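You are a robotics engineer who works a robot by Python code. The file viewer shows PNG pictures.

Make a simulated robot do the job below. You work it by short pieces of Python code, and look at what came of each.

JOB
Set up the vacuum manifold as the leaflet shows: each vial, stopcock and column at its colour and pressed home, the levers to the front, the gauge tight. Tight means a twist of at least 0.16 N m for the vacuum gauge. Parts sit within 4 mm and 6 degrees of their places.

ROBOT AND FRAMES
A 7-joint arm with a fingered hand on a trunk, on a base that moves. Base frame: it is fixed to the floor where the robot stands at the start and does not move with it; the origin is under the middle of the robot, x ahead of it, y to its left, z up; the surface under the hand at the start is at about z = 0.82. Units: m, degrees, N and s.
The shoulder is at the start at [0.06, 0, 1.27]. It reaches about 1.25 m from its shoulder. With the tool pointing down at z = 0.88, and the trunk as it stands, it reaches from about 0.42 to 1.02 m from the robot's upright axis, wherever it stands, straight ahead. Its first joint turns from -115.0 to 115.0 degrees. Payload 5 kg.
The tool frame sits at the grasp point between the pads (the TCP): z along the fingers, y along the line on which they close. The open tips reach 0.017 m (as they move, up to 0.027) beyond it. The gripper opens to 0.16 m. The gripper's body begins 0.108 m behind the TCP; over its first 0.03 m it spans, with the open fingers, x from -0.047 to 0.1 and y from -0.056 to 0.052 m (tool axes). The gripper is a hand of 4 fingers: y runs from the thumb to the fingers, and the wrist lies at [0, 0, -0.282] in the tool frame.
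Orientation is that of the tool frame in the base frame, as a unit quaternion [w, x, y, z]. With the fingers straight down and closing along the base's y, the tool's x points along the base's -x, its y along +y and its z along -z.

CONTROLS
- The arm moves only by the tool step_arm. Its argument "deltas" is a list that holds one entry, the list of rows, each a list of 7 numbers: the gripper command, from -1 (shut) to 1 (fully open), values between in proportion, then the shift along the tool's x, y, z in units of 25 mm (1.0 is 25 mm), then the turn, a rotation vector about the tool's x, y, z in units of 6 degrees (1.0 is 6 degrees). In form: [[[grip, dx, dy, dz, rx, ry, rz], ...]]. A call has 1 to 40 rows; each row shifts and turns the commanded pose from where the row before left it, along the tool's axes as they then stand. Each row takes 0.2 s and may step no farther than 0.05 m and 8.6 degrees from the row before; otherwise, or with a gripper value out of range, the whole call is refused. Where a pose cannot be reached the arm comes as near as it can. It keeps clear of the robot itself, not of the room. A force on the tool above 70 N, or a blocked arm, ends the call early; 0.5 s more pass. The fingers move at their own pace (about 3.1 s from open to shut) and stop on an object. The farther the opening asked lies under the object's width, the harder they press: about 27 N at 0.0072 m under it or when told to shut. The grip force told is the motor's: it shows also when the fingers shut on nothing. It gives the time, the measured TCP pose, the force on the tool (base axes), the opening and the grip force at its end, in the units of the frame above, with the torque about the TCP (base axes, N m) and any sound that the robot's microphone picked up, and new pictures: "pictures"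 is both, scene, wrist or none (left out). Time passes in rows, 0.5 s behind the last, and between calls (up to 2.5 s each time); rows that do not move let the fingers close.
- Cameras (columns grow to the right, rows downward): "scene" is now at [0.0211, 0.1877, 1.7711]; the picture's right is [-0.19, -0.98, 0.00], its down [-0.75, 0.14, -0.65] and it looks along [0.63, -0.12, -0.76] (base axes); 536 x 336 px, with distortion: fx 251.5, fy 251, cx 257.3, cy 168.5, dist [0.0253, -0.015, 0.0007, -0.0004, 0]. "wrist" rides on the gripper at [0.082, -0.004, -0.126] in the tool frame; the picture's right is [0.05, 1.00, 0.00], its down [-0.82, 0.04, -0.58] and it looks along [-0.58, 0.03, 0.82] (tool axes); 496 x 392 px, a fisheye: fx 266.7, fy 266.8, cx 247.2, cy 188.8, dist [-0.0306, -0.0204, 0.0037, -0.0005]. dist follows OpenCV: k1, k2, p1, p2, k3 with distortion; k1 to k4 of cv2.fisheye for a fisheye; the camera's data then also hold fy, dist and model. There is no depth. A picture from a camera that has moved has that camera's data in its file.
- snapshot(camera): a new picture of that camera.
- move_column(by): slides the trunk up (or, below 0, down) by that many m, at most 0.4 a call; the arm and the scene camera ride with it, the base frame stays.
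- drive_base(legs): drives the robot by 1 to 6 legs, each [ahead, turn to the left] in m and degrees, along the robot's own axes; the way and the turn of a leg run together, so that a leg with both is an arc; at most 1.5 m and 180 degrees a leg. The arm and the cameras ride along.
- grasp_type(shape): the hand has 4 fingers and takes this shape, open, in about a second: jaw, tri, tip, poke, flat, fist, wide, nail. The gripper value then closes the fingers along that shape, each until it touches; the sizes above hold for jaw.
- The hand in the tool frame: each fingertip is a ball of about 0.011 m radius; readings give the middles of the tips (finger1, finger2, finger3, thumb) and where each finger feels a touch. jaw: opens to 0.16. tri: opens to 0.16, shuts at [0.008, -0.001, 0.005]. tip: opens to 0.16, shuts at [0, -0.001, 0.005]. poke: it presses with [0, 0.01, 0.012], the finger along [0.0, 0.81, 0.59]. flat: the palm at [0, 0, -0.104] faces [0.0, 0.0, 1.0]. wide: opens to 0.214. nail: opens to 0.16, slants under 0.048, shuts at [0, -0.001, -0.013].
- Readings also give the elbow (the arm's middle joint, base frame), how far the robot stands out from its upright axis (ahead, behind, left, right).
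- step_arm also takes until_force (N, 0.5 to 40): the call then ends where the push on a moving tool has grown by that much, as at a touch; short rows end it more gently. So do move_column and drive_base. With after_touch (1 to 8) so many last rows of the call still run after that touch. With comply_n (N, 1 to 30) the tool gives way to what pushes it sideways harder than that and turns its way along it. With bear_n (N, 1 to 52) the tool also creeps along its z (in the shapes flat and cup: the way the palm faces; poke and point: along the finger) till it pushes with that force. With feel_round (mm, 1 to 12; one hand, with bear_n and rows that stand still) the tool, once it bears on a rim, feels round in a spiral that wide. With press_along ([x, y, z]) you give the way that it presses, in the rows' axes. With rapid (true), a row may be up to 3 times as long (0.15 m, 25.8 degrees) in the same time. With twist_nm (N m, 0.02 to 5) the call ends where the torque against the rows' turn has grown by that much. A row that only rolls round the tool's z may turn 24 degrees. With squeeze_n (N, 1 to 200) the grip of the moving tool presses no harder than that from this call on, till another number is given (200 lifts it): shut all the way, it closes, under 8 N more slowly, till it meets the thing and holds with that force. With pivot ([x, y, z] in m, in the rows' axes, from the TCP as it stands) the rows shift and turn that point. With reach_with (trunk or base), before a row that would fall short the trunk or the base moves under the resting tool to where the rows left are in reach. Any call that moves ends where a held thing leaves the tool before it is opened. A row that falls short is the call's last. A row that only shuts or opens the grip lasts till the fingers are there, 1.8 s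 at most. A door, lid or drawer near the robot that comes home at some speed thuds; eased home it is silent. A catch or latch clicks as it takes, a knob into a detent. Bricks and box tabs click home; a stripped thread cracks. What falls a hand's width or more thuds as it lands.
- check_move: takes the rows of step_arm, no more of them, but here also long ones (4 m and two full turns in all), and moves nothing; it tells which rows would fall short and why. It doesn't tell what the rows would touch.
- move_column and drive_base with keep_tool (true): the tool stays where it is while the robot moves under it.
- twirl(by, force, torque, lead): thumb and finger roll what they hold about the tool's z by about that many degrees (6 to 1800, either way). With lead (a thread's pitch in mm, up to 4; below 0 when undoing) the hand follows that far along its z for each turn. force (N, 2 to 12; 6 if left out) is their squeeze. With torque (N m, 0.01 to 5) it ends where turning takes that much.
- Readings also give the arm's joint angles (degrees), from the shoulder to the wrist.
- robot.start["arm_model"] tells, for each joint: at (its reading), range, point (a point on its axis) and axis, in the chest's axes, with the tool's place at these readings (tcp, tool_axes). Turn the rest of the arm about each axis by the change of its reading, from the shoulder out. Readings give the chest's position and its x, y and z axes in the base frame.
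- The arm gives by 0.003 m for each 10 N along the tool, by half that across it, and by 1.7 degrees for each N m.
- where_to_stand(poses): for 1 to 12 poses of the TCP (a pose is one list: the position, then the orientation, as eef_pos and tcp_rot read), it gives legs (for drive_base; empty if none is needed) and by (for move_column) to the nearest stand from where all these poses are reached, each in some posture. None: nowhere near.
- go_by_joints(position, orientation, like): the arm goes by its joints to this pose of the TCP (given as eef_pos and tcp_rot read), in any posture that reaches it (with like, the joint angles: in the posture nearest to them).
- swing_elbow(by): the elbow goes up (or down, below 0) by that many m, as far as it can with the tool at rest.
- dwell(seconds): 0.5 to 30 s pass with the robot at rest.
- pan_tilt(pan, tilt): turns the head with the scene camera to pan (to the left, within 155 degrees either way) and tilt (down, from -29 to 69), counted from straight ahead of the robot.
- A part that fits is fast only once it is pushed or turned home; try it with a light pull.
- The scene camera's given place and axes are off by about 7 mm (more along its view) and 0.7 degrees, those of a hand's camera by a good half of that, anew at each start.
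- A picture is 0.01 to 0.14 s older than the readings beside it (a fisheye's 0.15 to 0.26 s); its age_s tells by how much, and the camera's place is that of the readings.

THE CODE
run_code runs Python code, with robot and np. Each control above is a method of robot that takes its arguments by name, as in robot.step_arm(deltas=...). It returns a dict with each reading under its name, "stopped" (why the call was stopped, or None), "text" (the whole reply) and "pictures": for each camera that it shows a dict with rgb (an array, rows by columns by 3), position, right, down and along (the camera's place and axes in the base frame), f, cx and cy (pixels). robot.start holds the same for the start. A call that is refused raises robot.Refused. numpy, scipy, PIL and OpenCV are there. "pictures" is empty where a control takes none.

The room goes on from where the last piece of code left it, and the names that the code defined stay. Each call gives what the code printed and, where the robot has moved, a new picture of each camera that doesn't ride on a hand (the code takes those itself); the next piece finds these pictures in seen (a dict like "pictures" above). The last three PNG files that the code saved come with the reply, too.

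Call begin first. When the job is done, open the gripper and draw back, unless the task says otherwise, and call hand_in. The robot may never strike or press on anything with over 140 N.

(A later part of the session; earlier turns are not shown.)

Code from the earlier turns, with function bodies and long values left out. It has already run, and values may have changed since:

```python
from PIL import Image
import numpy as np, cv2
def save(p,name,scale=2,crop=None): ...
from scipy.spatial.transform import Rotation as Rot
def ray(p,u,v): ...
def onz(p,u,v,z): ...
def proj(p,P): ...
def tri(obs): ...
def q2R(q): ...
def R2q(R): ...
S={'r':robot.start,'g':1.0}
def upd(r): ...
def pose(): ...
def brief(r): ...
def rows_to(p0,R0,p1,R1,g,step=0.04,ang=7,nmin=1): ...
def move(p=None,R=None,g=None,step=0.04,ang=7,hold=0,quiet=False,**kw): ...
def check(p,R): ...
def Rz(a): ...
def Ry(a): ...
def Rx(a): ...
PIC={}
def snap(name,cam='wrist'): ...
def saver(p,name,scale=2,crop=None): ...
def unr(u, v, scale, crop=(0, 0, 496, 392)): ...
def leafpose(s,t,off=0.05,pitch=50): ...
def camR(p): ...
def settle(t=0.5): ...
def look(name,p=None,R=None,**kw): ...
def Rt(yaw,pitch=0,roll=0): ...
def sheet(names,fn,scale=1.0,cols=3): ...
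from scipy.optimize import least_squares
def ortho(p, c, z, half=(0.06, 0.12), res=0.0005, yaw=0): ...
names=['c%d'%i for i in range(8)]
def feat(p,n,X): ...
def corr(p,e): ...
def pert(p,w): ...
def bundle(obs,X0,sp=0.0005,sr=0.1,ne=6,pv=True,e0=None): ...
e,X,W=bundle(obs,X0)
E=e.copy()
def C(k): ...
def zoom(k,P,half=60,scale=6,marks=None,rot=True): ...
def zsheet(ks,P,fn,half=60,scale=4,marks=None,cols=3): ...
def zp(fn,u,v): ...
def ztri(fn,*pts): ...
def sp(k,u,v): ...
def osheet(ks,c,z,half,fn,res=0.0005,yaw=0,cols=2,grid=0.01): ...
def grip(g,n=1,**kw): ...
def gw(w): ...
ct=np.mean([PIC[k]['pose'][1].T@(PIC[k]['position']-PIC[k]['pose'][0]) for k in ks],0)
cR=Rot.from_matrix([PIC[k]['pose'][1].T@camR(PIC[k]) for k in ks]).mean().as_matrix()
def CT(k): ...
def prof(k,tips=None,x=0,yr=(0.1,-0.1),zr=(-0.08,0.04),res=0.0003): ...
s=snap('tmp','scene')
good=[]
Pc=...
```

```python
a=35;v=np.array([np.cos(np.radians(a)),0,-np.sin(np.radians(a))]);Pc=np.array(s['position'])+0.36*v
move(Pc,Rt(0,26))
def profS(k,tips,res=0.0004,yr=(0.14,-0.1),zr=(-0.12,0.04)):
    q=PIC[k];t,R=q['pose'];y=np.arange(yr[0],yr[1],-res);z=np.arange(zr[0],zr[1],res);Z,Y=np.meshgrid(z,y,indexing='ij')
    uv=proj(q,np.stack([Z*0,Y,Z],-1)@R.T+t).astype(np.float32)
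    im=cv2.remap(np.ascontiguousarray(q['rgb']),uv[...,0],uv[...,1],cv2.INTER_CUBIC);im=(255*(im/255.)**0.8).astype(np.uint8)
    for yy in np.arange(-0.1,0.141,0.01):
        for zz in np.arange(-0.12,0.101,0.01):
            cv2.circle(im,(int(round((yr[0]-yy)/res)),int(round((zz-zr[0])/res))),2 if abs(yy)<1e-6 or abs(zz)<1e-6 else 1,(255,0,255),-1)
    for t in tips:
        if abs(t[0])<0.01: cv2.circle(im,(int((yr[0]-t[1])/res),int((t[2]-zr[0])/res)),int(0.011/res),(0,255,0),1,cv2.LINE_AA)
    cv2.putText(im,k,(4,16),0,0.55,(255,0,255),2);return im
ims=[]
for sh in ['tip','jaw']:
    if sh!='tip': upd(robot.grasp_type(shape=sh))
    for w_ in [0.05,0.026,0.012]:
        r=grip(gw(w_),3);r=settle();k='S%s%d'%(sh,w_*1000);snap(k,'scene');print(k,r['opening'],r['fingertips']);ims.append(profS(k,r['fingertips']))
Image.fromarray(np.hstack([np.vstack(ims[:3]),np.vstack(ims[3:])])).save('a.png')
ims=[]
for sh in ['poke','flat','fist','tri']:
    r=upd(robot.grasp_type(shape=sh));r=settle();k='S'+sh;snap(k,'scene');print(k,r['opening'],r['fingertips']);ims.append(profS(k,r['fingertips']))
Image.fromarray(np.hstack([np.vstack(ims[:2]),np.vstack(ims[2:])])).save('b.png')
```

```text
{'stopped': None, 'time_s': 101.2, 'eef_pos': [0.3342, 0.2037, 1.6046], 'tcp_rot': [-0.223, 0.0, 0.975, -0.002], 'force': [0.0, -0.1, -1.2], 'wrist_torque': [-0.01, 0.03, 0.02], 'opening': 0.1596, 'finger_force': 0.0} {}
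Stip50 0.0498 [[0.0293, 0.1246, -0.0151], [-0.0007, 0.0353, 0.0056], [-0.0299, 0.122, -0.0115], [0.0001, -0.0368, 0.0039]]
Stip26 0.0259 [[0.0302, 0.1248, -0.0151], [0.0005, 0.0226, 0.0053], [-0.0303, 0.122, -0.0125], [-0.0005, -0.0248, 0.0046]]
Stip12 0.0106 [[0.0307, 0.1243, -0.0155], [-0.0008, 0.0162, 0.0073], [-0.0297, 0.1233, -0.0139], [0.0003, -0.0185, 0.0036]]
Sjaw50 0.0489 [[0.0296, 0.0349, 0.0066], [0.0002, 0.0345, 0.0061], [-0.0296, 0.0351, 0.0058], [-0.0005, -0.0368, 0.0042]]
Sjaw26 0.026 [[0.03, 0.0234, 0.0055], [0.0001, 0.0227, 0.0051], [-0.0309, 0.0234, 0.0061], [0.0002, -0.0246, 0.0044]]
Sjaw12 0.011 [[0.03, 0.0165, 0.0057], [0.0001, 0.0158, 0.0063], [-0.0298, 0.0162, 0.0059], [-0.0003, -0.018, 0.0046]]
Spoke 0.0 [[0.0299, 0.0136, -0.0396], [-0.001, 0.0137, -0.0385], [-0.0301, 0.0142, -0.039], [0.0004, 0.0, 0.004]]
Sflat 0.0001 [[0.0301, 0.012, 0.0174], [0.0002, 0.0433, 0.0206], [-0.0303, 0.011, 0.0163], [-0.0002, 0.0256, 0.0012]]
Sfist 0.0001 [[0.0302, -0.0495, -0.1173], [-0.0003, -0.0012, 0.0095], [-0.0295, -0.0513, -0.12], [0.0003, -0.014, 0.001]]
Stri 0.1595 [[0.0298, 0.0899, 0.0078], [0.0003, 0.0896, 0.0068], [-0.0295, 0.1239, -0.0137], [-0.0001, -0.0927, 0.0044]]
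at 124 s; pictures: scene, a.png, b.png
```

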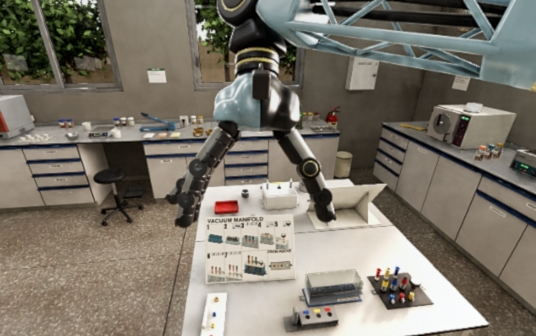

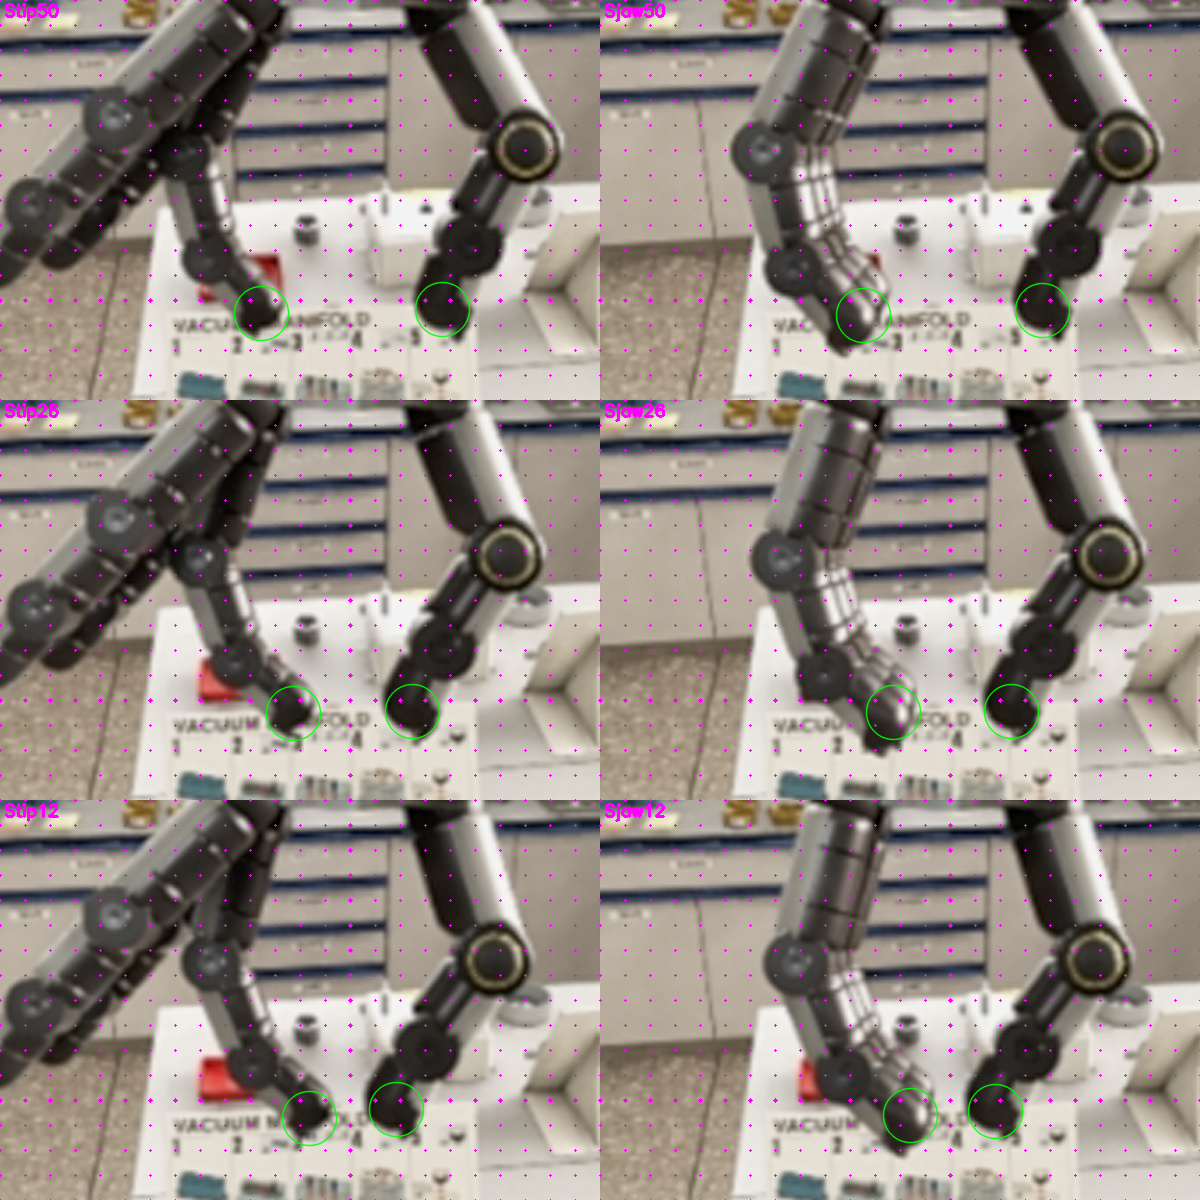

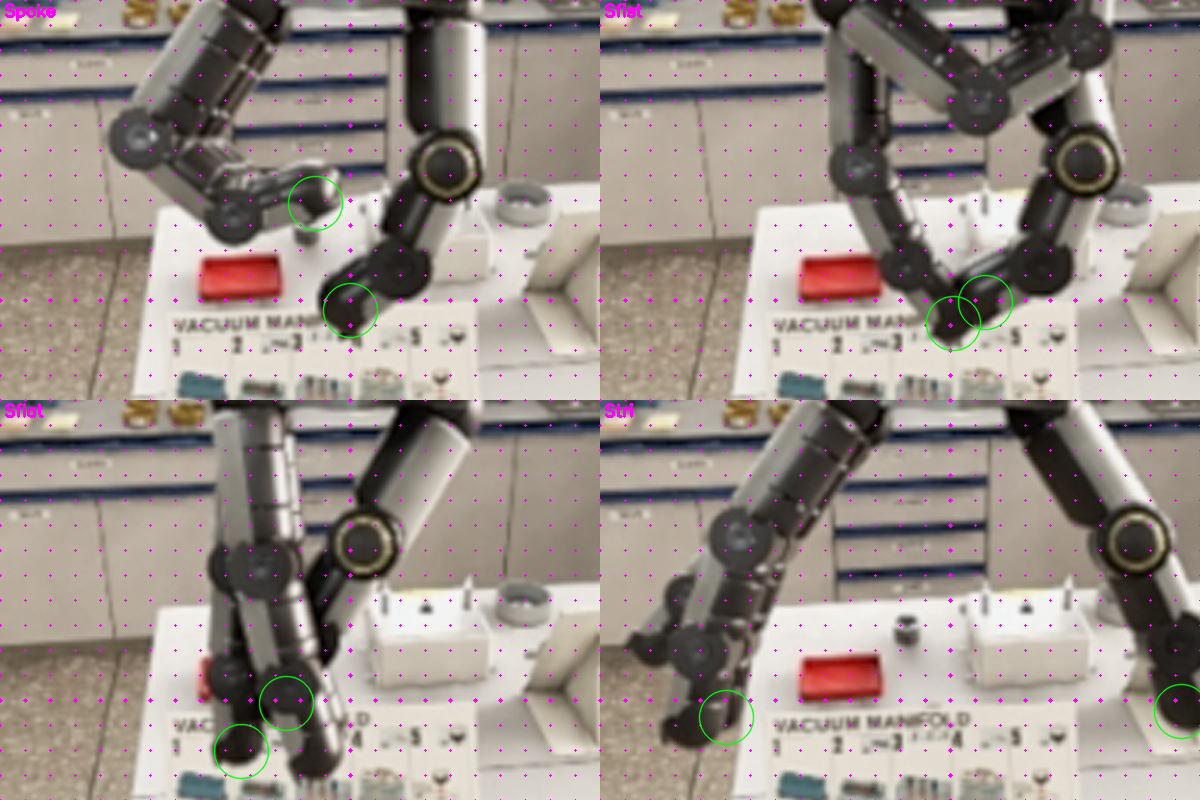

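```python
upd(robot.grasp_type(shape='tip'));S['g']=gw(0.034)
move([0.69,0.057,1.05],Rt(7.67),ang=8)
upd(robot.pan_tilt(pan=-18,tilt=50))
settle();S['cmd']=pose()
def go(p=None,R=None,g=None,step=0.04,ang=8,hold=0,nmin=1,**kw):
    p0,R0=S['cmd'];p=p0 if p is None else np.array(p,float);R=R0 if R is None else R
    if g is not None: S['g']=g
    rows=rows_to(p0,R0,p,R,S['g'],step,ang,nmin)+[[S['g'],0,0,0,0,0,0]]*hold
    for i in range(0,len(rows),40):
        r=upd(robot.step_arm(deltas=[rows[i:i+40]],**kw))
        if r['stopped']: break
    if r['stopped']: print('STOPPED:',r['stopped']);S['cmd']=pose()
    else: S['cmd']=(p,R)
    return r
def err():
    p,R=pose();return (p-S['cmd'][0])*1000,np.degrees(Rot.from_matrix(R@S['cmd'][1].T).as_rotvec())
for i,P in enumerate([[0.69,0.057,1.0],[0.70,0.03,1.02],[0.69,0.057,1.0],[0.68,0.0,1.0],[0.69,0.057,1.0],[0.69,0.057,0.99],[0.69,0.057,1.0],[0.691,0.057,1.0],[0.69,0.057,1.0]]):
    go(P,Rt(7.67));r=settle();q=snap('d%d'%i);q['r']=r;q['cmd']=S['cmd'];print(*err(),r['joint angles'])
sheet(['d0','d1'],'a.png',1.5,2)
```

```text
{'stopped': None, 'time_s': 129.1, 'eef_pos': [0.6895, 0.0569, 1.0463], 'tcp_rot': [-0.002, -0.064, 0.998, 0.002], 'force': [0.6, 0.2, -0.1], 'wrist_torque': [0.0, 0.01, 0.02], 'opening': 0.0345, 'finger_force': 0.0} {}
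[-1.8  0.5  0. ] [-0.1373  0.3352  0.1258] [-38.6, 47.2, -44.8, 108.3, 46.7, 45.2, -130.1]
[-0.2  1.   0.8] [-0.2592  0.4419  0.1258] [-36.9, 46.4, -46.4, 106.9, 45.2, 47.5, -131.2]
[-1.   0.7  1.6] [-0.1066 -0.122   0.1258] [-39.1, 47.1, -45.2, 108.6, 47.1, 44.8, -130.4]
[ 0.2 -0.3 -0.8] [-0.2209 -0.1296  0.1258] [-33.8, 46.0, -44.6, 110.5, 46.9, 43.5, -136.0]
[-0.8  0.   0.8] [-0.2209 -0.1296  0.1258] [-39.0, 47.2, -45.2, 108.5, 47.1, 44.9, -130.5]
[-0.3  0.3 -0.2] [-0.2209 -0.1296  0.1258] [-38.4, 47.8, -44.2, 108.5, 47.7, 44.0, -130.9]
[-1.3  1.6 -0.6] [-0.2209 -0.1296  0.1258] [-38.8, 47.0, -44.8, 108.6, 46.8, 44.6, -130.2]
[-0.4  0.1  1. ] [-0.2209 -0.1296  0.1258] [-38.7, 47.0, -44.8, 108.4, 46.7, 44.7, -130.1]
[-1.9  0.9  0.1] [-0.2209 -0.1296  0.1258] [-38.7, 46.9, -44.8, 108.6, 46.7, 44.6, -130.2]
at 141 s; pictures: scene, a.png
```

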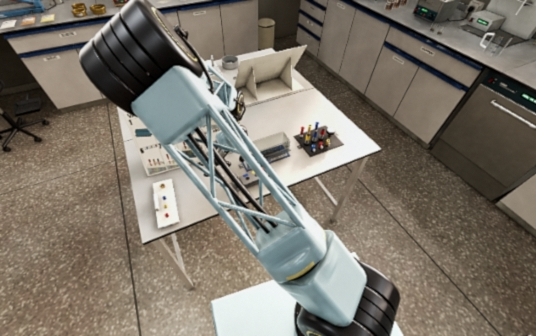

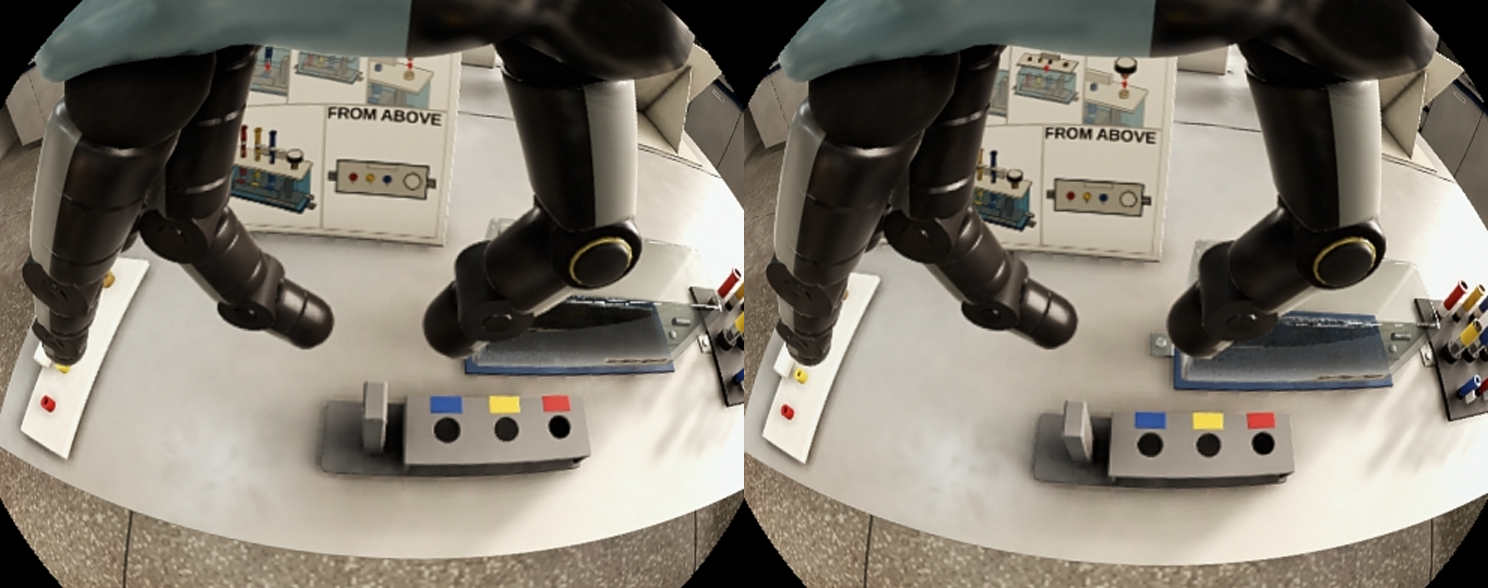

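```python
XR=dict(X)
for i in range(9):
    k='d%d'%i;q=C(k);uv=[];dd=[]
    for n in ['hB','hY','lB','lY']:
        Y,a=feat(q,n,XR[n]);Y,a=feat(q,n,Y);uv.append(proj(q,Y));dd.append(Y-XR[n])
    t,R=PIC[k]['cmd'];q2=dict(PIC[k]);q2['position']=t+R@ct;q2['right'],q2['down'],q2['along']=(R@cR).T;q2=corr(q2,E)
    d2=[onz(q2,*u,XR[n][2])-XR[n] for u,n in zip(uv,['hB','hY','lB','lY'])]
    print(k,np.mean(uv,0),'by picture pose',np.mean(dd,0)[:2]*1000,'by cmd',np.mean(d2,0)[:2]*1000,'campos-cmd',(PIC[k]['position']-t-R@ct)*1000,'eef-cmd',(PIC[k]['pose'][0]-t)*1000)
```

```text
d0 [178.0158 113.3798] by picture pose [0.0436 0.1136] by cmd [ 1.6951 -0.1114] campos-cmd [-0.6484  0.9266  0.2514] eef-cmd [-1.8  0.5  0. ]
d1 [205.1765 102.9685] by picture pose [ 0.8612 -0.8769] by cmd [ 2.1225 -0.5938] campos-cmd [-0.4484  0.6266  1.2514] eef-cmd [-0.2  1.   0.8]
d2 [177.988  112.5085] by picture pose [ 0.8066 -0.359 ] by cmd [ 0.6732 -0.2252] campos-cmd [-1.4484  1.4266  0.7514] eef-cmd [-1.   0.7  1.6]
d3 [228.2024 127.799 ] by picture pose [0.3467 1.3518] by cmd [0.2627 0.34  ] campos-cmd [-1.1484  1.7266  0.4514] eef-cmd [ 0.2 -0.3 -0.8]
d4 [178.7925 111.9055] by picture pose [-0.5355 -0.4347] by cmd [-0.1511  0.6314] campos-cmd [-1.5484 -0.0734  1.0514] eef-cmd [-0.8  0.   0.8]
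d5 [176.105  115.1611] by picture pose [-0.6637  0.9379] by cmd [0.1515 0.059 ] campos-cmd [-1.5484  1.5266 -0.0486] eef-cmd [-0.3  0.3 -0.2]
d6 [178.2024 112.4483] by picture pose [-1.3024  0.235 ] by cmd [0.5707 0.014 ] campos-cmd [-2.2484  0.9266 -1.1486] eef-cmd [-1.3  1.6 -0.6]
d7 [178.5013 111.3255] by picture pose [-1.5083 -0.9601] by cmd [0.2118 0.2461] campos-cmd [-2.4484 -0.1734 -0.1486] eef-cmd [-0.4  0.1  1. ]
d8 [178.776  112.4092] by picture pose [-0.0551  1.1159] by cmd [0.4423 0.6634] campos-cmd [-1.9484  1.4266  0.8514] eef-cmd [-1.9  0.9  0.1]
at 141 s; pictures: none, as the robot has not moved
```

```python
ks=[k for k in PIC if 'r' in PIC[k]]
A=np.array([PIC[k]['pose'][1].T@(PIC[k]['position']-PIC[k]['pose'][0]) for k in ks]);print(A.mean(0),A.std(0),len(ks))
ct=np.array([0.0817,-0.0042,-0.1261])
cR=Rot.from_matrix([PIC[k]['pose'][1].T@camR(PIC[k]) for k in ks]).mean().as_matrix()
print(np.std([np.degrees(Rot.from_matrix(cR.T@PIC[k]['pose'][1].T@camR(PIC[k])).as_rotvec()) for k in ks],0))
def orth(R):
    u,_,vt=np.linalg.svd(R);return u@vt
def fuse(q):
    if 'raw' not in q: q['raw']=np.array(q['position'])
    R=orth(camR(q))@cR.T;t=(q['raw']-R@ct+q['pose'][0])/2
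    q['T']=(t,R);q['position']=t+R@ct
for k in ks: fuse(PIC[k])
WW={}
obs=[]
for k in names+['d%d'%i for i in range(9)]+['t4']:
    for n,Xn in XR.items():
        Y,a=feat(C(k),n,Xn);Y,a=feat(C(k),n,Y);obs.append((k,n,proj(C(k),Y)))
for sr in [0.1,0.03]:
    e,X,W=bundle(obs,XR,0.0005,sr);print(X)
for k,w in W.items(): print(k,w[:3]*1000,np.degrees(w[3:]))
```

```text
[ 0.0815 -0.0044 -0.1262] [0.0008 0.0009 0.0009] 24
[0.0979 0.0856 0.0625]
e [ 2.3269 -1.1227  0.9542] [-0.0908 -0.1857 -0.027 ] [] sd [0.7535 1.6476 1.2751] [0.2321 0.1419 0.1717] rms px 0.05576617489626715 cost 28.72604037942927 198
{'hB': array([0.6992, 0.0065, 0.8517]), 'hY': array([ 0.7053, -0.0379,  0.8519]), 'hR': array([ 0.7112, -0.0823,  0.8519]), 'lB': array([0.7186, 0.0093, 0.8522]), 'lY': array([ 0.7246, -0.035 ,  0.8524]), 'lR': array([ 0.7307, -0.0795,  0.8522])}
e [ 2.428  -1.4783  1.0641] [-0.1447 -0.2022 -0.0413] [] sd [0.6892 1.4944 0.9804] [0.2125 0.1249 0.1336] rms px 0.06096288092000636 cost 44.1678470280524 198
{'hB': array([0.6992, 0.0065, 0.8516]), 'hY': array([ 0.7053, -0.0379,  0.8518]), 'hR': array([ 0.7112, -0.0823,  0.8518]), 'lB': array([0.7186, 0.0093, 0.8521]), 'lY': array([ 0.7246, -0.035 ,  0.8523]), 'lR': array([ 0.7307, -0.0795,  0.8521])}
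c0 [ 0.7944 -0.5379  0.0085] [-0.01   -0.0146 -0.0039]
c1 [-0.3979 -0.0477 -0.1574] [-0.0013  0.0075 -0.0002]
c2 [ 0.0829 -0.0156  0.0063] [-0.0003 -0.0018 -0.0008]
c3 [ 0.2012 -0.2923  0.1108] [-0.0051 -0.0041 -0.0002]
c4 [-0.1122  0.531  -0.0807] [ 0.0094  0.0018 -0.0018]
c5 [ 0.1134 -0.1438 -0.007 ] [-0.003  -0.0021 -0.0004]
c6 [ 0.1805 -0.0863  0.1413] [-0.0017 -0.0024 -0.0006]
c7 [ 0.036  -0.1008  0.0018] [-0.0024 -0.0008  0.0011]
d0 [0.1261 0.1518 0.0001] [ 0.0034 -0.0021 -0.0003]
d1 [-0.9128  0.4878 -0.453 ] [ 0.0114  0.0198 -0.0015]
d2 [-0.6025  0.4939 -0.5836] [0.0122 0.0145 0.0023]
d3 [-0.4423 -0.5332 -0.0438] [-0.0098  0.0079 -0.0034]
d4 [ 0.2648  0.3461 -0.0238] [ 0.0061 -0.0044  0.0041]
d5 [ 0.0704 -0.233   0.1791] [-0.0054 -0.0025 -0.0005]
d6 [ 0.5447 -0.3845  0.504 ] [-0.0106 -0.0129  0.0018]
d7 [0.2732 0.793  0.0542] [ 0.0127 -0.0052  0.0064]
d8 [ 0.1375 -0.7066  0.2629] [-0.0128 -0.0041 -0.0062]
t4 [-0.3575  0.2782  0.0801] [0.0068 0.0077 0.0037]
at 141 s; pictures: none, as the robot has not moved
```

```python
E=e.copy();WW=dict(W);XR=dict(X)
def see(k='tmp',t=0.5,gain=0.3,contact=False):
    r=settle(t);q=snap(k);q['r']=r;fuse(q);tm,Rm=q['T'];p0,R0=S['cmd']
    q['dcmd']=((tm-p0)*1000,np.degrees(Rot.from_matrix(Rm@R0.T).as_rotvec()))
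    if not contact:
        if np.linalg.norm(tm-p0)>0.003: gain=1.0
        p1=p0+gain*(tm-p0);R1=Rot.from_rotvec(gain*Rot.from_matrix(Rm@R0.T).as_rotvec()).as_matrix()@R0
        S['cmd']=(p1,R1);tf=0.55*p1+0.45*tm;q['T']=(tf,Rm);q['position']=tf+Rm@ct
    WW.pop(k,None)
    return q
def info(k):
    q=PIC[k];r=q['r'];print(k,'T',q['T'][0],'d',np.round(q['dcmd'][0],1),np.round(q['dcmd'][1],2),'F',r.get('mean force'),'M',r['wrist_torque'],'op',r['opening'],'ff',r['finger_force'],'tips',r['fingertips'][1],r['fingertips'][3],{a:b for a,b in r.items() if 'touch' in a or 'sound' in a or 'feel' in a})
S['cmd']=(S['cmd'][0]+[-0.001,0.0007,0.0003],Rot.from_rotvec(np.radians([-0.2,-0.05,0.12])).as_matrix()@S['cmd'][1])
post=np.array([0.6924,0.0576,0.908])
go([post[0],post[1]+0.001,0.935],Rt(7.7),g=gw(0.028));see('p0');info('p0')
go([post[0],post[1]+0.001,0.906],Rt(7.7),step=0.01,until_force=4);see('p1');info('p1')
zsheet(['p0','p1'],post,'a.png',90,4,cols=2)
print(PIC['p1']['r']['text'])
```

```text
p0 T [0.6921 0.058  0.9346] d [-0.4 -0.9 -0.7] [ 0.18 -0.04  0.02] F [-0.11, 0.23, 0.21] M [0.01, 0.03, -0.04] op 0.0273 ff 0.0 tips [0.0002, 0.0242, 0.0061] [0.0001, -0.0274, 0.0046] {}
p1 T [0.692  0.0585 0.906 ] d [-0.7 -0.1 -0.1] [ 0.24 -0.06  0.04] F [0.29, 0.17, -0.04] M [0.04, -0.01, -0.02] op 0.0273 ff 0.1 tips [0.0002, 0.0242, 0.0061] [0.0001, -0.0274, 0.0046] {}
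time_s: 144.8
eef_pos: [0.6922, 0.059, 0.906]
tcp_rot: [0.001, -0.069, 0.998, 0.001]
force: [-0.3, 0.5, 0.8]
mean force: [0.29, 0.17, -0.04]
wrist_torque: [0.04, -0.01, -0.02]
opening: 0.0273
finger_force: 0.1
shape: tip
fingertips: [[0.0293, 0.1251, -0.0155], [0.0002, 0.0242, 0.0061], [-0.0295, 0.1245, -0.0149], [0.0001, -0.0274, 0.0046]]
joint angles: [-34.0, 54.4, -38.2, 107.1, 54.1, 38.6, -135.4]
elbow: [0.4301, 0.2173, 1.5319]
trunk travel left (down, up): [-0.625, 0.365]
robot x, y, heading: [-0.002, -0.0008, 0.1]
stands out: [0.762, 0.31, 0.35, 0.35]
chest position: [-0.0003, 0.0008, 1.2692]
chest axes: [[1.0, 0.0, -0.0001], [0.0, 1.0, -0.0002], [0.0001, 0.0002, 1.0]]
head pan, tilt: [-18.0, 50.0]
at 145 s; pictures: scene, a.png
```

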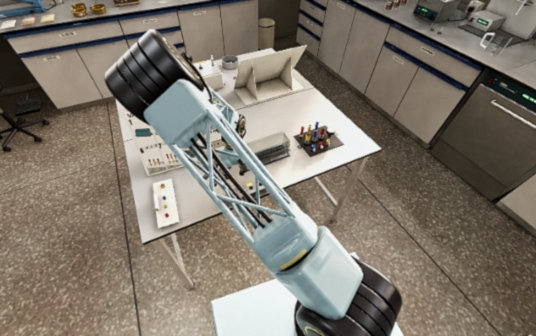

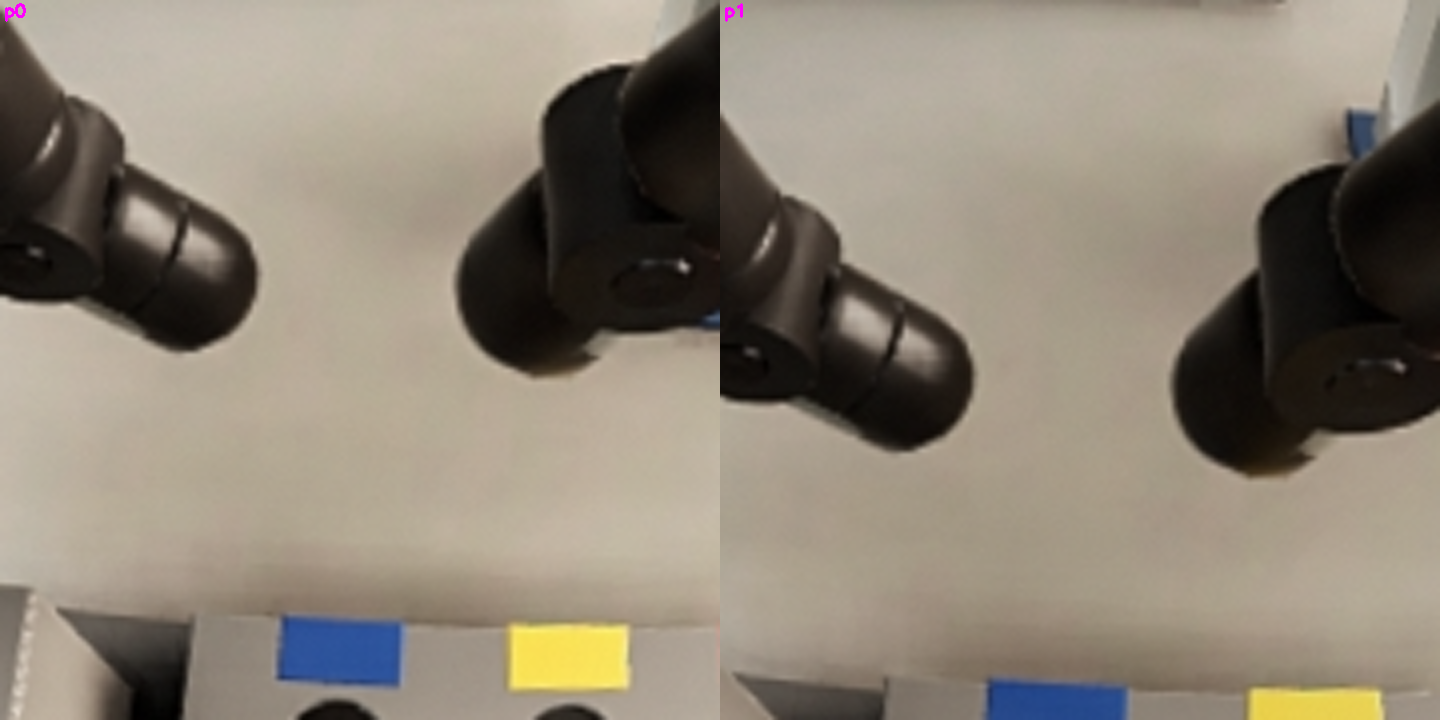

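```python
snap('p1b')
sheet(['d8','p0','p1','p1b'],'a.png',1.5,2)
for k in ['d8','p0','p1','p1b']: print(k,PIC[k]['position'],PIC[k]['along'],PIC[k]['age_s'],proj(C(k),post))
```

```text
d8 [0.6078 0.0431 1.1265] [ 0.569   0.106  -0.8156] 0.204 [245.2656 124.712 ]
p0 [0.6117 0.0425 1.0606] [ 0.5676  0.1102 -0.816 ] 0.218 [243.3227 157.4927]
p1 [0.6114 0.0428 1.0319] [ 0.5679  0.1114 -0.8155] 0.207 [241.79   182.4979]
p1b [0.6107 0.0422 1.0318] [ 0.5679  0.1114 -0.8155] 0.207 [242.6251 183.8592]
at 145 s; pictures: a.png
```

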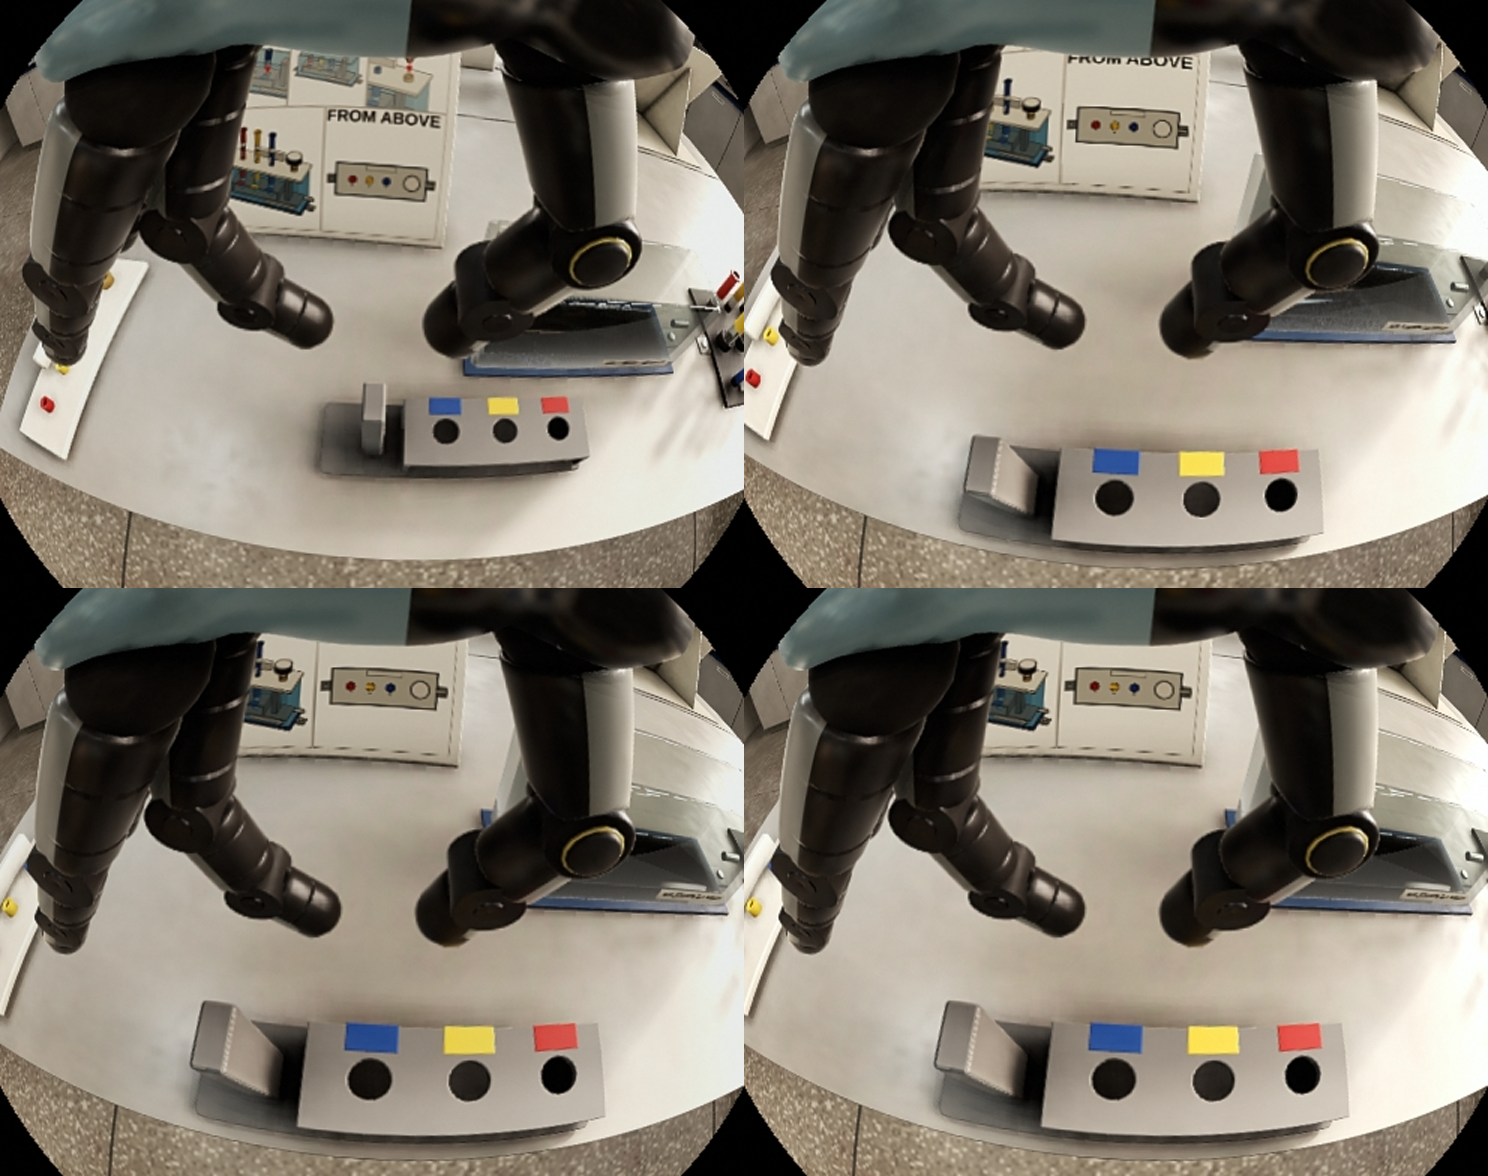

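```python
for k,pp in [('p0',[(1115,497),(1201,497),(1281,494)]),('p1',[(370,1080),(469,1081),(558,1075)])]:
    print(k,[onz(*sp(k,*uv),0.8517) for uv in pp])
go([post[0],post[1],1.0]);see('p2');info('p2')
go([0.63,0.08,1.0]);see('p3');info('p3')
sheet(['p2','p3'],'a.png',1.5,2)
```

```text
p0 [array([0.6375, 0.0503, 0.8517]), array([0.6439, 0.0066, 0.8517]), array([ 0.6488, -0.0381,  0.8517])]
p1 [array([0.6358, 0.0509, 0.8517]), array([0.6416, 0.0072, 0.8517]), array([ 0.6472, -0.0371,  0.8517])]
p2 T [0.6929 0.0574 1.0003] d [ 0.9 -0.3  0.5] [ 0.15 -0.13 -0.06] F [0.0, -0.05, -0.33] M [-0.04, 0.0, -0.02] op 0.0273 ff 0.0 tips [0.0002, 0.0242, 0.0061] [0.0001, -0.0274, 0.0046] {}
p3 T [0.63   0.0794 1.0005] d [ 0.  -1.   0.8] [0.04 0.   0.03] F [0.04, -0.02, -0.38] M [0.02, 0.04, -0.01] op 0.0273 ff 0.1 tips [0.0002, 0.0242, 0.0061] [0.0001, -0.0274, 0.0046] {}
at 148 s; pictures: scene, a.png
```

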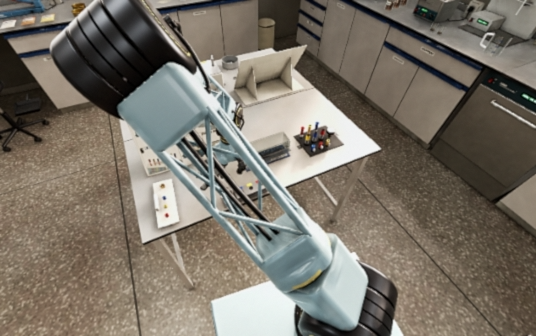

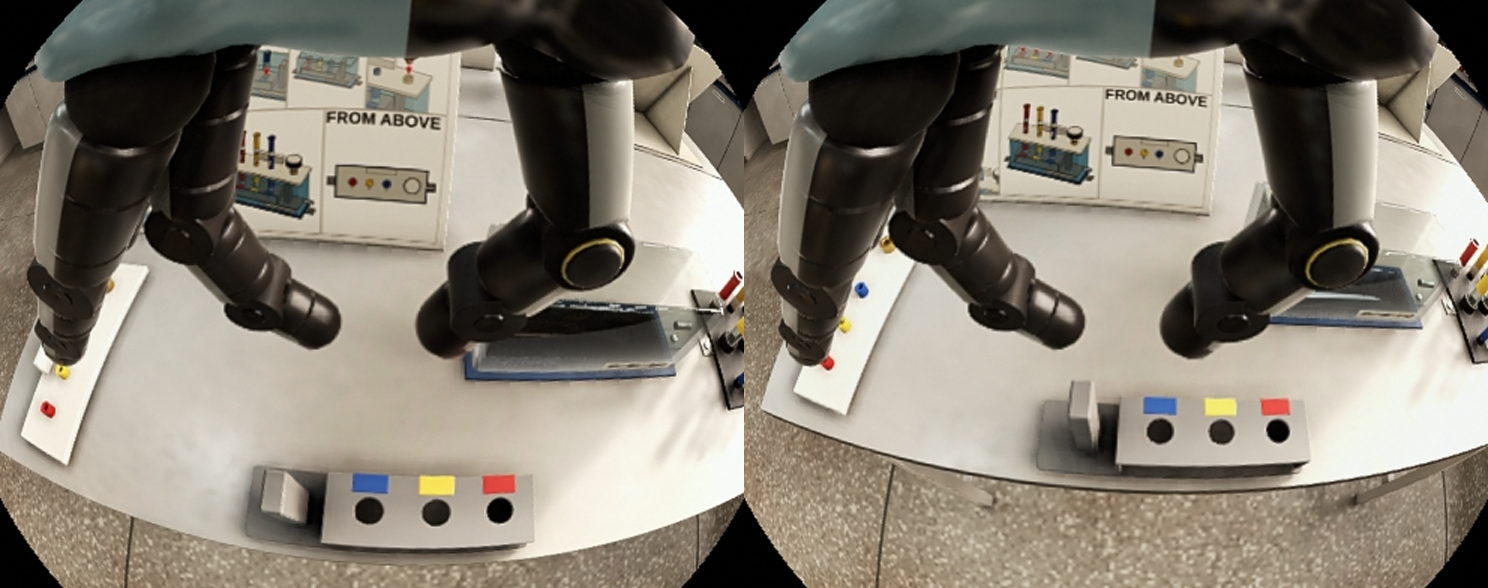

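```python
# rack model: frame origin at middle hole on the table level, x toward labels, y toward the post
yaw0=np.degrees(np.arctan2(XR['hR'][0]-XR['hB'][0],XR['hB'][1]-XR['hR'][1]));o0=np.array([*XR['hY'][:2],0.82])
RM={n:Rz(yaw0).T@(v-o0) for n,v in XR.items()};postM=Rz(yaw0).T@(post-o0);print(yaw0,RM,postM)
def rackfit(ks,o,yaw):
    for it in range(2):
        A=[];B=[]
        for k in ks:
            for n,m in RM.items():
                Y,a=feat(C(k),n,o+Rz(yaw)@m);Y,a=feat(C(k),n,Y);A.append(m);B.append(Y)
        A=np.array(A);B=np.array(B);a=A-A.mean(0);b_=B-B.mean(0)
        yaw=np.degrees(np.arctan2((a[:,0]*b_[:,1]-a[:,1]*b_[:,0]).sum(),(a[:,:2]*b_[:,:2]).sum()));o=B.mean(0)-Rz(yaw)@A.mean(0)
    return o,yaw,np.abs(B-o-A@Rz(yaw).T).max()
for k in ['p0','p1','p2','p3']: print(k,rackfit([k],np.array([0.642,0.007,0.82]),7.5))
o,yw,_=rackfit(['p1','p2','p3'],np.array([0.642,0.007,0.82]),7.5)
post=o+Rz(yw)@postM;print(post)
go([post[0],post[1]+0.001,0.94],Rt(yw));see('p4');info('p4');print(rackfit(['p4'],o,yw))
sheet(['p4'],'a.png',2,1)
```

```text
7.6917127095924025 {'hB': array([-0.    ,  0.0448,  0.0316]), 'hY': array([0.    , 0.    , 0.0318]), 'hR': array([-0.    , -0.0448,  0.0318]), 'lB': array([0.0195, 0.0451, 0.0321]), 'lY': array([0.0196, 0.0003, 0.0323]), 'lR': array([ 0.0196, -0.0446,  0.0321])} [0.     0.0964 0.088 ]
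p0 (array([0.6428, 0.0063, 0.82  ]), np.float64(7.0779540541106085), np.float64(7.714422893920214e-05))
p1 (array([0.6419, 0.0069, 0.82  ]), np.float64(7.084964851193925), np.float64(0.00011831498755511538))
p2 (array([0.6429, 0.0069, 0.82  ]), np.float64(7.044625802696198), np.float64(0.00011716214141362091))
p3 (array([0.6425, 0.0067, 0.82  ]), np.float64(7.081757939553365), np.float64(7.021507804444091e-05))
[0.6306 0.1025 0.908 ]
p4 T [0.6305 0.1033 0.9412] d [-0.1 -0.4  1.9] [-0.24 -0.04  0.1 ] F [-0.09, 0.05, 0.16] M [0.01, 0.02, -0.03] op 0.0273 ff 0.0 tips [0.0002, 0.0242, 0.0061] [0.0001, -0.0274, 0.0046] {}
(array([0.6428, 0.0076, 0.82  ]), np.float64(6.99762889793867), np.float64(0.00012875346028720126))
at 149 s; pictures: scene, a.png
```

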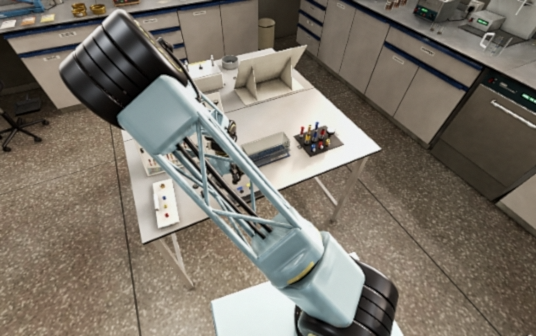

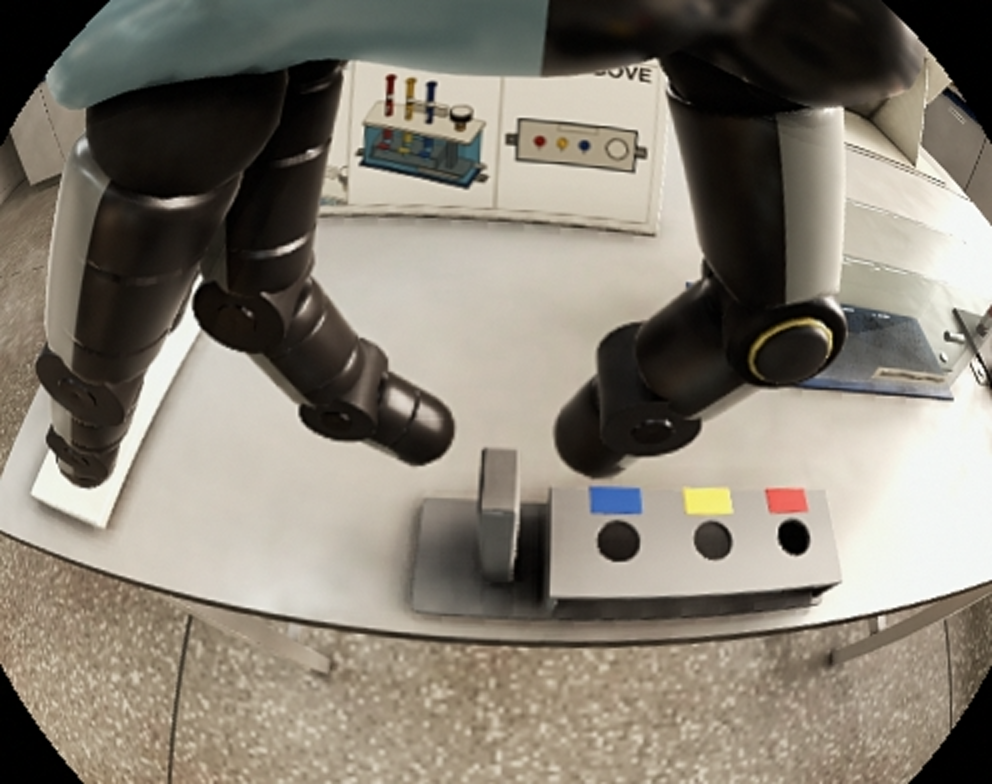

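```python
go([post[0],post[1]+0.0012,0.905],Rt(yw),step=0.01,until_force=4);see('p5');info('p5');o5=rackfit(['p5'],o,yw);print(o5)
if np.linalg.norm(o5[0]-o)<0.003:
    r=grip(gw(0.0),4,squeeze_n=200);see('p6');info('p6');print(rackfit(['p6'],o,yw));print(PIC['p6']['r']['text'])
    sheet(['p5','p6'],'a.png',1.5,2)
```

```text
p5 T [0.6311 0.1038 0.9047] d [ 0.8  0.2 -0.5] [-0.24  0.02  0.15] F [-0.08, -0.06, 0.11] M [-0.03, 0.02, 0.02] op 0.0273 ff 0.1 tips [0.0002, 0.0242, 0.0061] [0.0001, -0.0274, 0.0046] {}
(array([0.6421, 0.0068, 0.82  ]), np.float64(7.432338540396285), np.float64(0.0038749010562069072))
p6 T [0.6312 0.1038 0.9045] d [ 0.6  0.2 -0.6] [-0.09  0.03  0.11] F [-0.07, 0.45, 0.08] M [0.06, -0.02, -0.01] op 0.0102 ff 27.1 tips [-0.0005, 0.014, 0.0064] [0.0003, -0.016, 0.0028] {'touch': [None, [0.0002, 0.0074, 0.0064], None, [0.0003, -0.0071, 0.0021]]}
(array([0.6427, 0.0076, 0.82  ]), np.float64(7.204045727715134), np.float64(0.0009881227143595656))
time_s: 153.8
eef_pos: [0.6317, 0.1037, 0.9045]
tcp_rot: [-0.001, -0.063, 0.998, -0.001]
force: [-0.9, -0.1, 0.0]
mean force: [-0.07, 0.45, 0.08]
wrist_torque: [0.06, -0.02, -0.01]
opening: 0.0102
finger_force: 27.1
shape: tip
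fingertips: [[0.0305, 0.0972, 0.003], [-0.0005, 0.014, 0.0064], [-0.03, 0.0948, 0.004], [0.0003, -0.016, 0.0028]]
touch: [-, [0.0002, 0.0074, 0.0064], -, [0.0003, -0.0071, 0.0021]]
joint angles: [-39.8, 51.0, -36.7, 115.4, 56.7, 33.6, -134.4]
elbow: [0.3918, 0.2429, 1.5594]
trunk travel left (down, up): [-0.625, 0.365]
robot x, y, heading: [-0.002, -0.0008, 0.1]
stands out: [0.701, 0.31, 0.35, 0.35]
chest position: [-0.0002, 0.0008, 1.2699]
chest axes: [[1.0, 0.0, -0.0001], [0.0, 1.0, -0.0002], [0.0001, 0.0002, 1.0]]
head pan, tilt: [-18.0, 50.0]
at 154 s; pictures: scene, a.png
```

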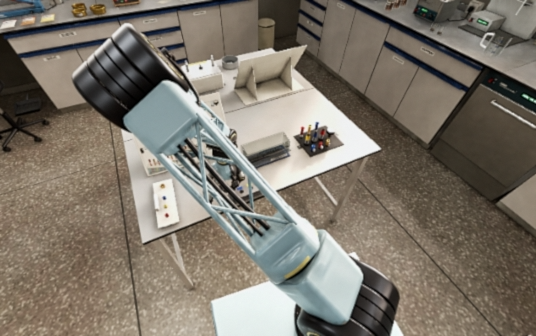

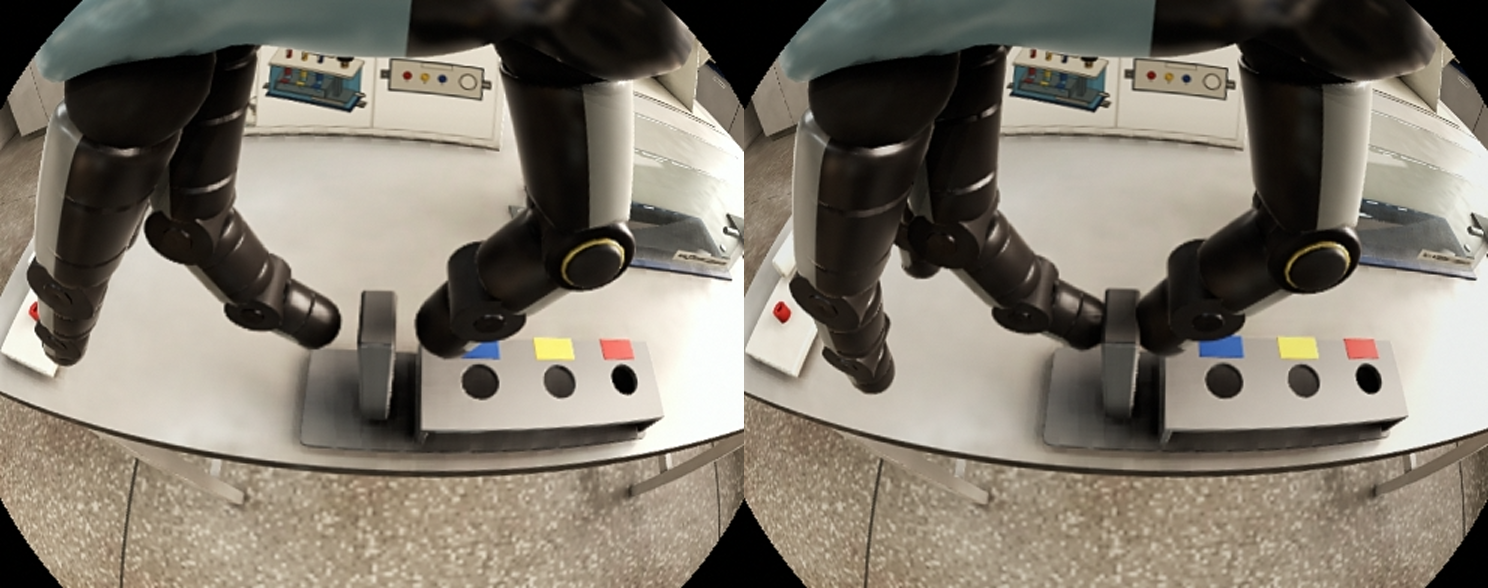

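```python
def inframe(q,t,R):
    q=dict(q);q['position']=R.T@(q['position']-t);q['right'],q['down'],q['along']=(R.T@camR(q)).T;return q
def rackpose(k,t,R,ns=('hB','hY','hR','lY','lR')):
    q=C(k)
    for it in range(3):
        ql=inframe(q,t,R);uv=[]
        for n in ns:
            Y,a=feat(ql,n,RM[n]);Y,a=feat(ql,n,Y);uv.append(proj(ql,Y))
        M=np.array([RM[n] for n in ns])
        f=lambda x:(proj(q,M@(Rot.from_rotvec(x[3:]).as_matrix()@R).T+t+x[:3])-uv).ravel()
        s_=least_squares(f,np.zeros(6),x_scale=0.01);t=t+s_.x[:3];R=Rot.from_rotvec(s_.x[3:]).as_matrix()@R
    return t,R,np.abs(s_.fun).max()
def eul(R): return Rot.from_matrix(R).as_euler('ZYX',degrees=True)
t,R,er=rackpose('p6',o,Rz(yw));print(t,eul(R),er)
go(S['cmd'][0]+[0,0,0.008],step=0.004);see('p7');info('p7')
t,R,er=rackpose('p7',t+[0,0,0.004],R);print(t,eul(R),er,t+R@postM)
go(S['cmd'][0]+[0.002,0,0.012],step=0.004);see('p8',1.0);info('p8')
t,R,er=rackpose('p8',t+[0,0,0.008],R);print(t,eul(R),er,t+R@postM)
sheet(['p7','p8'],'a.png',1.5,2)
```

```text
[0.6422 0.008  0.8204] [7.2264 0.8578 0.4478] 0.07511163715670932
p7 T [0.6313 0.1039 0.9127] d [0.5 0.2 0. ] [0.02 0.03 0.13] F [0.27, 0.24, -0.98] M [0.03, 0.01, 0.04] op 0.0102 ff 26.6 tips [-0.0005, 0.014, 0.0064] [0.0003, -0.016, 0.0028] {'touch': [None, [-0.0001, 0.0074, 0.0063], None, [0.0004, -0.0078, 0.0032]]}
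[0.6423 0.0084 0.8287] [7.3315 0.707  0.6865] 0.045345701074779754 [0.6313 0.1031 0.9178]
p8 T [0.6331 0.1042 0.9244] d [-0.1  0.5 -0.5] [-0.09  0.09  0.07] F [0.04, -0.21, -0.88] M [0.06, 0.03, 0.01] op 0.0102 ff 27.1 tips [-0.0005, 0.014, 0.0064] [0.0003, -0.016, 0.0028] {'touch': [None, [0.001, 0.0063, 0.0057], None, [0.0004, -0.0073, 0.0037]]}
[0.6438 0.0086 0.8407] [7.3764 1.0791 0.6687] 0.10805478205926988 [0.6332 0.1034 0.9298]
at 157 s; pictures: scene, a.png
```

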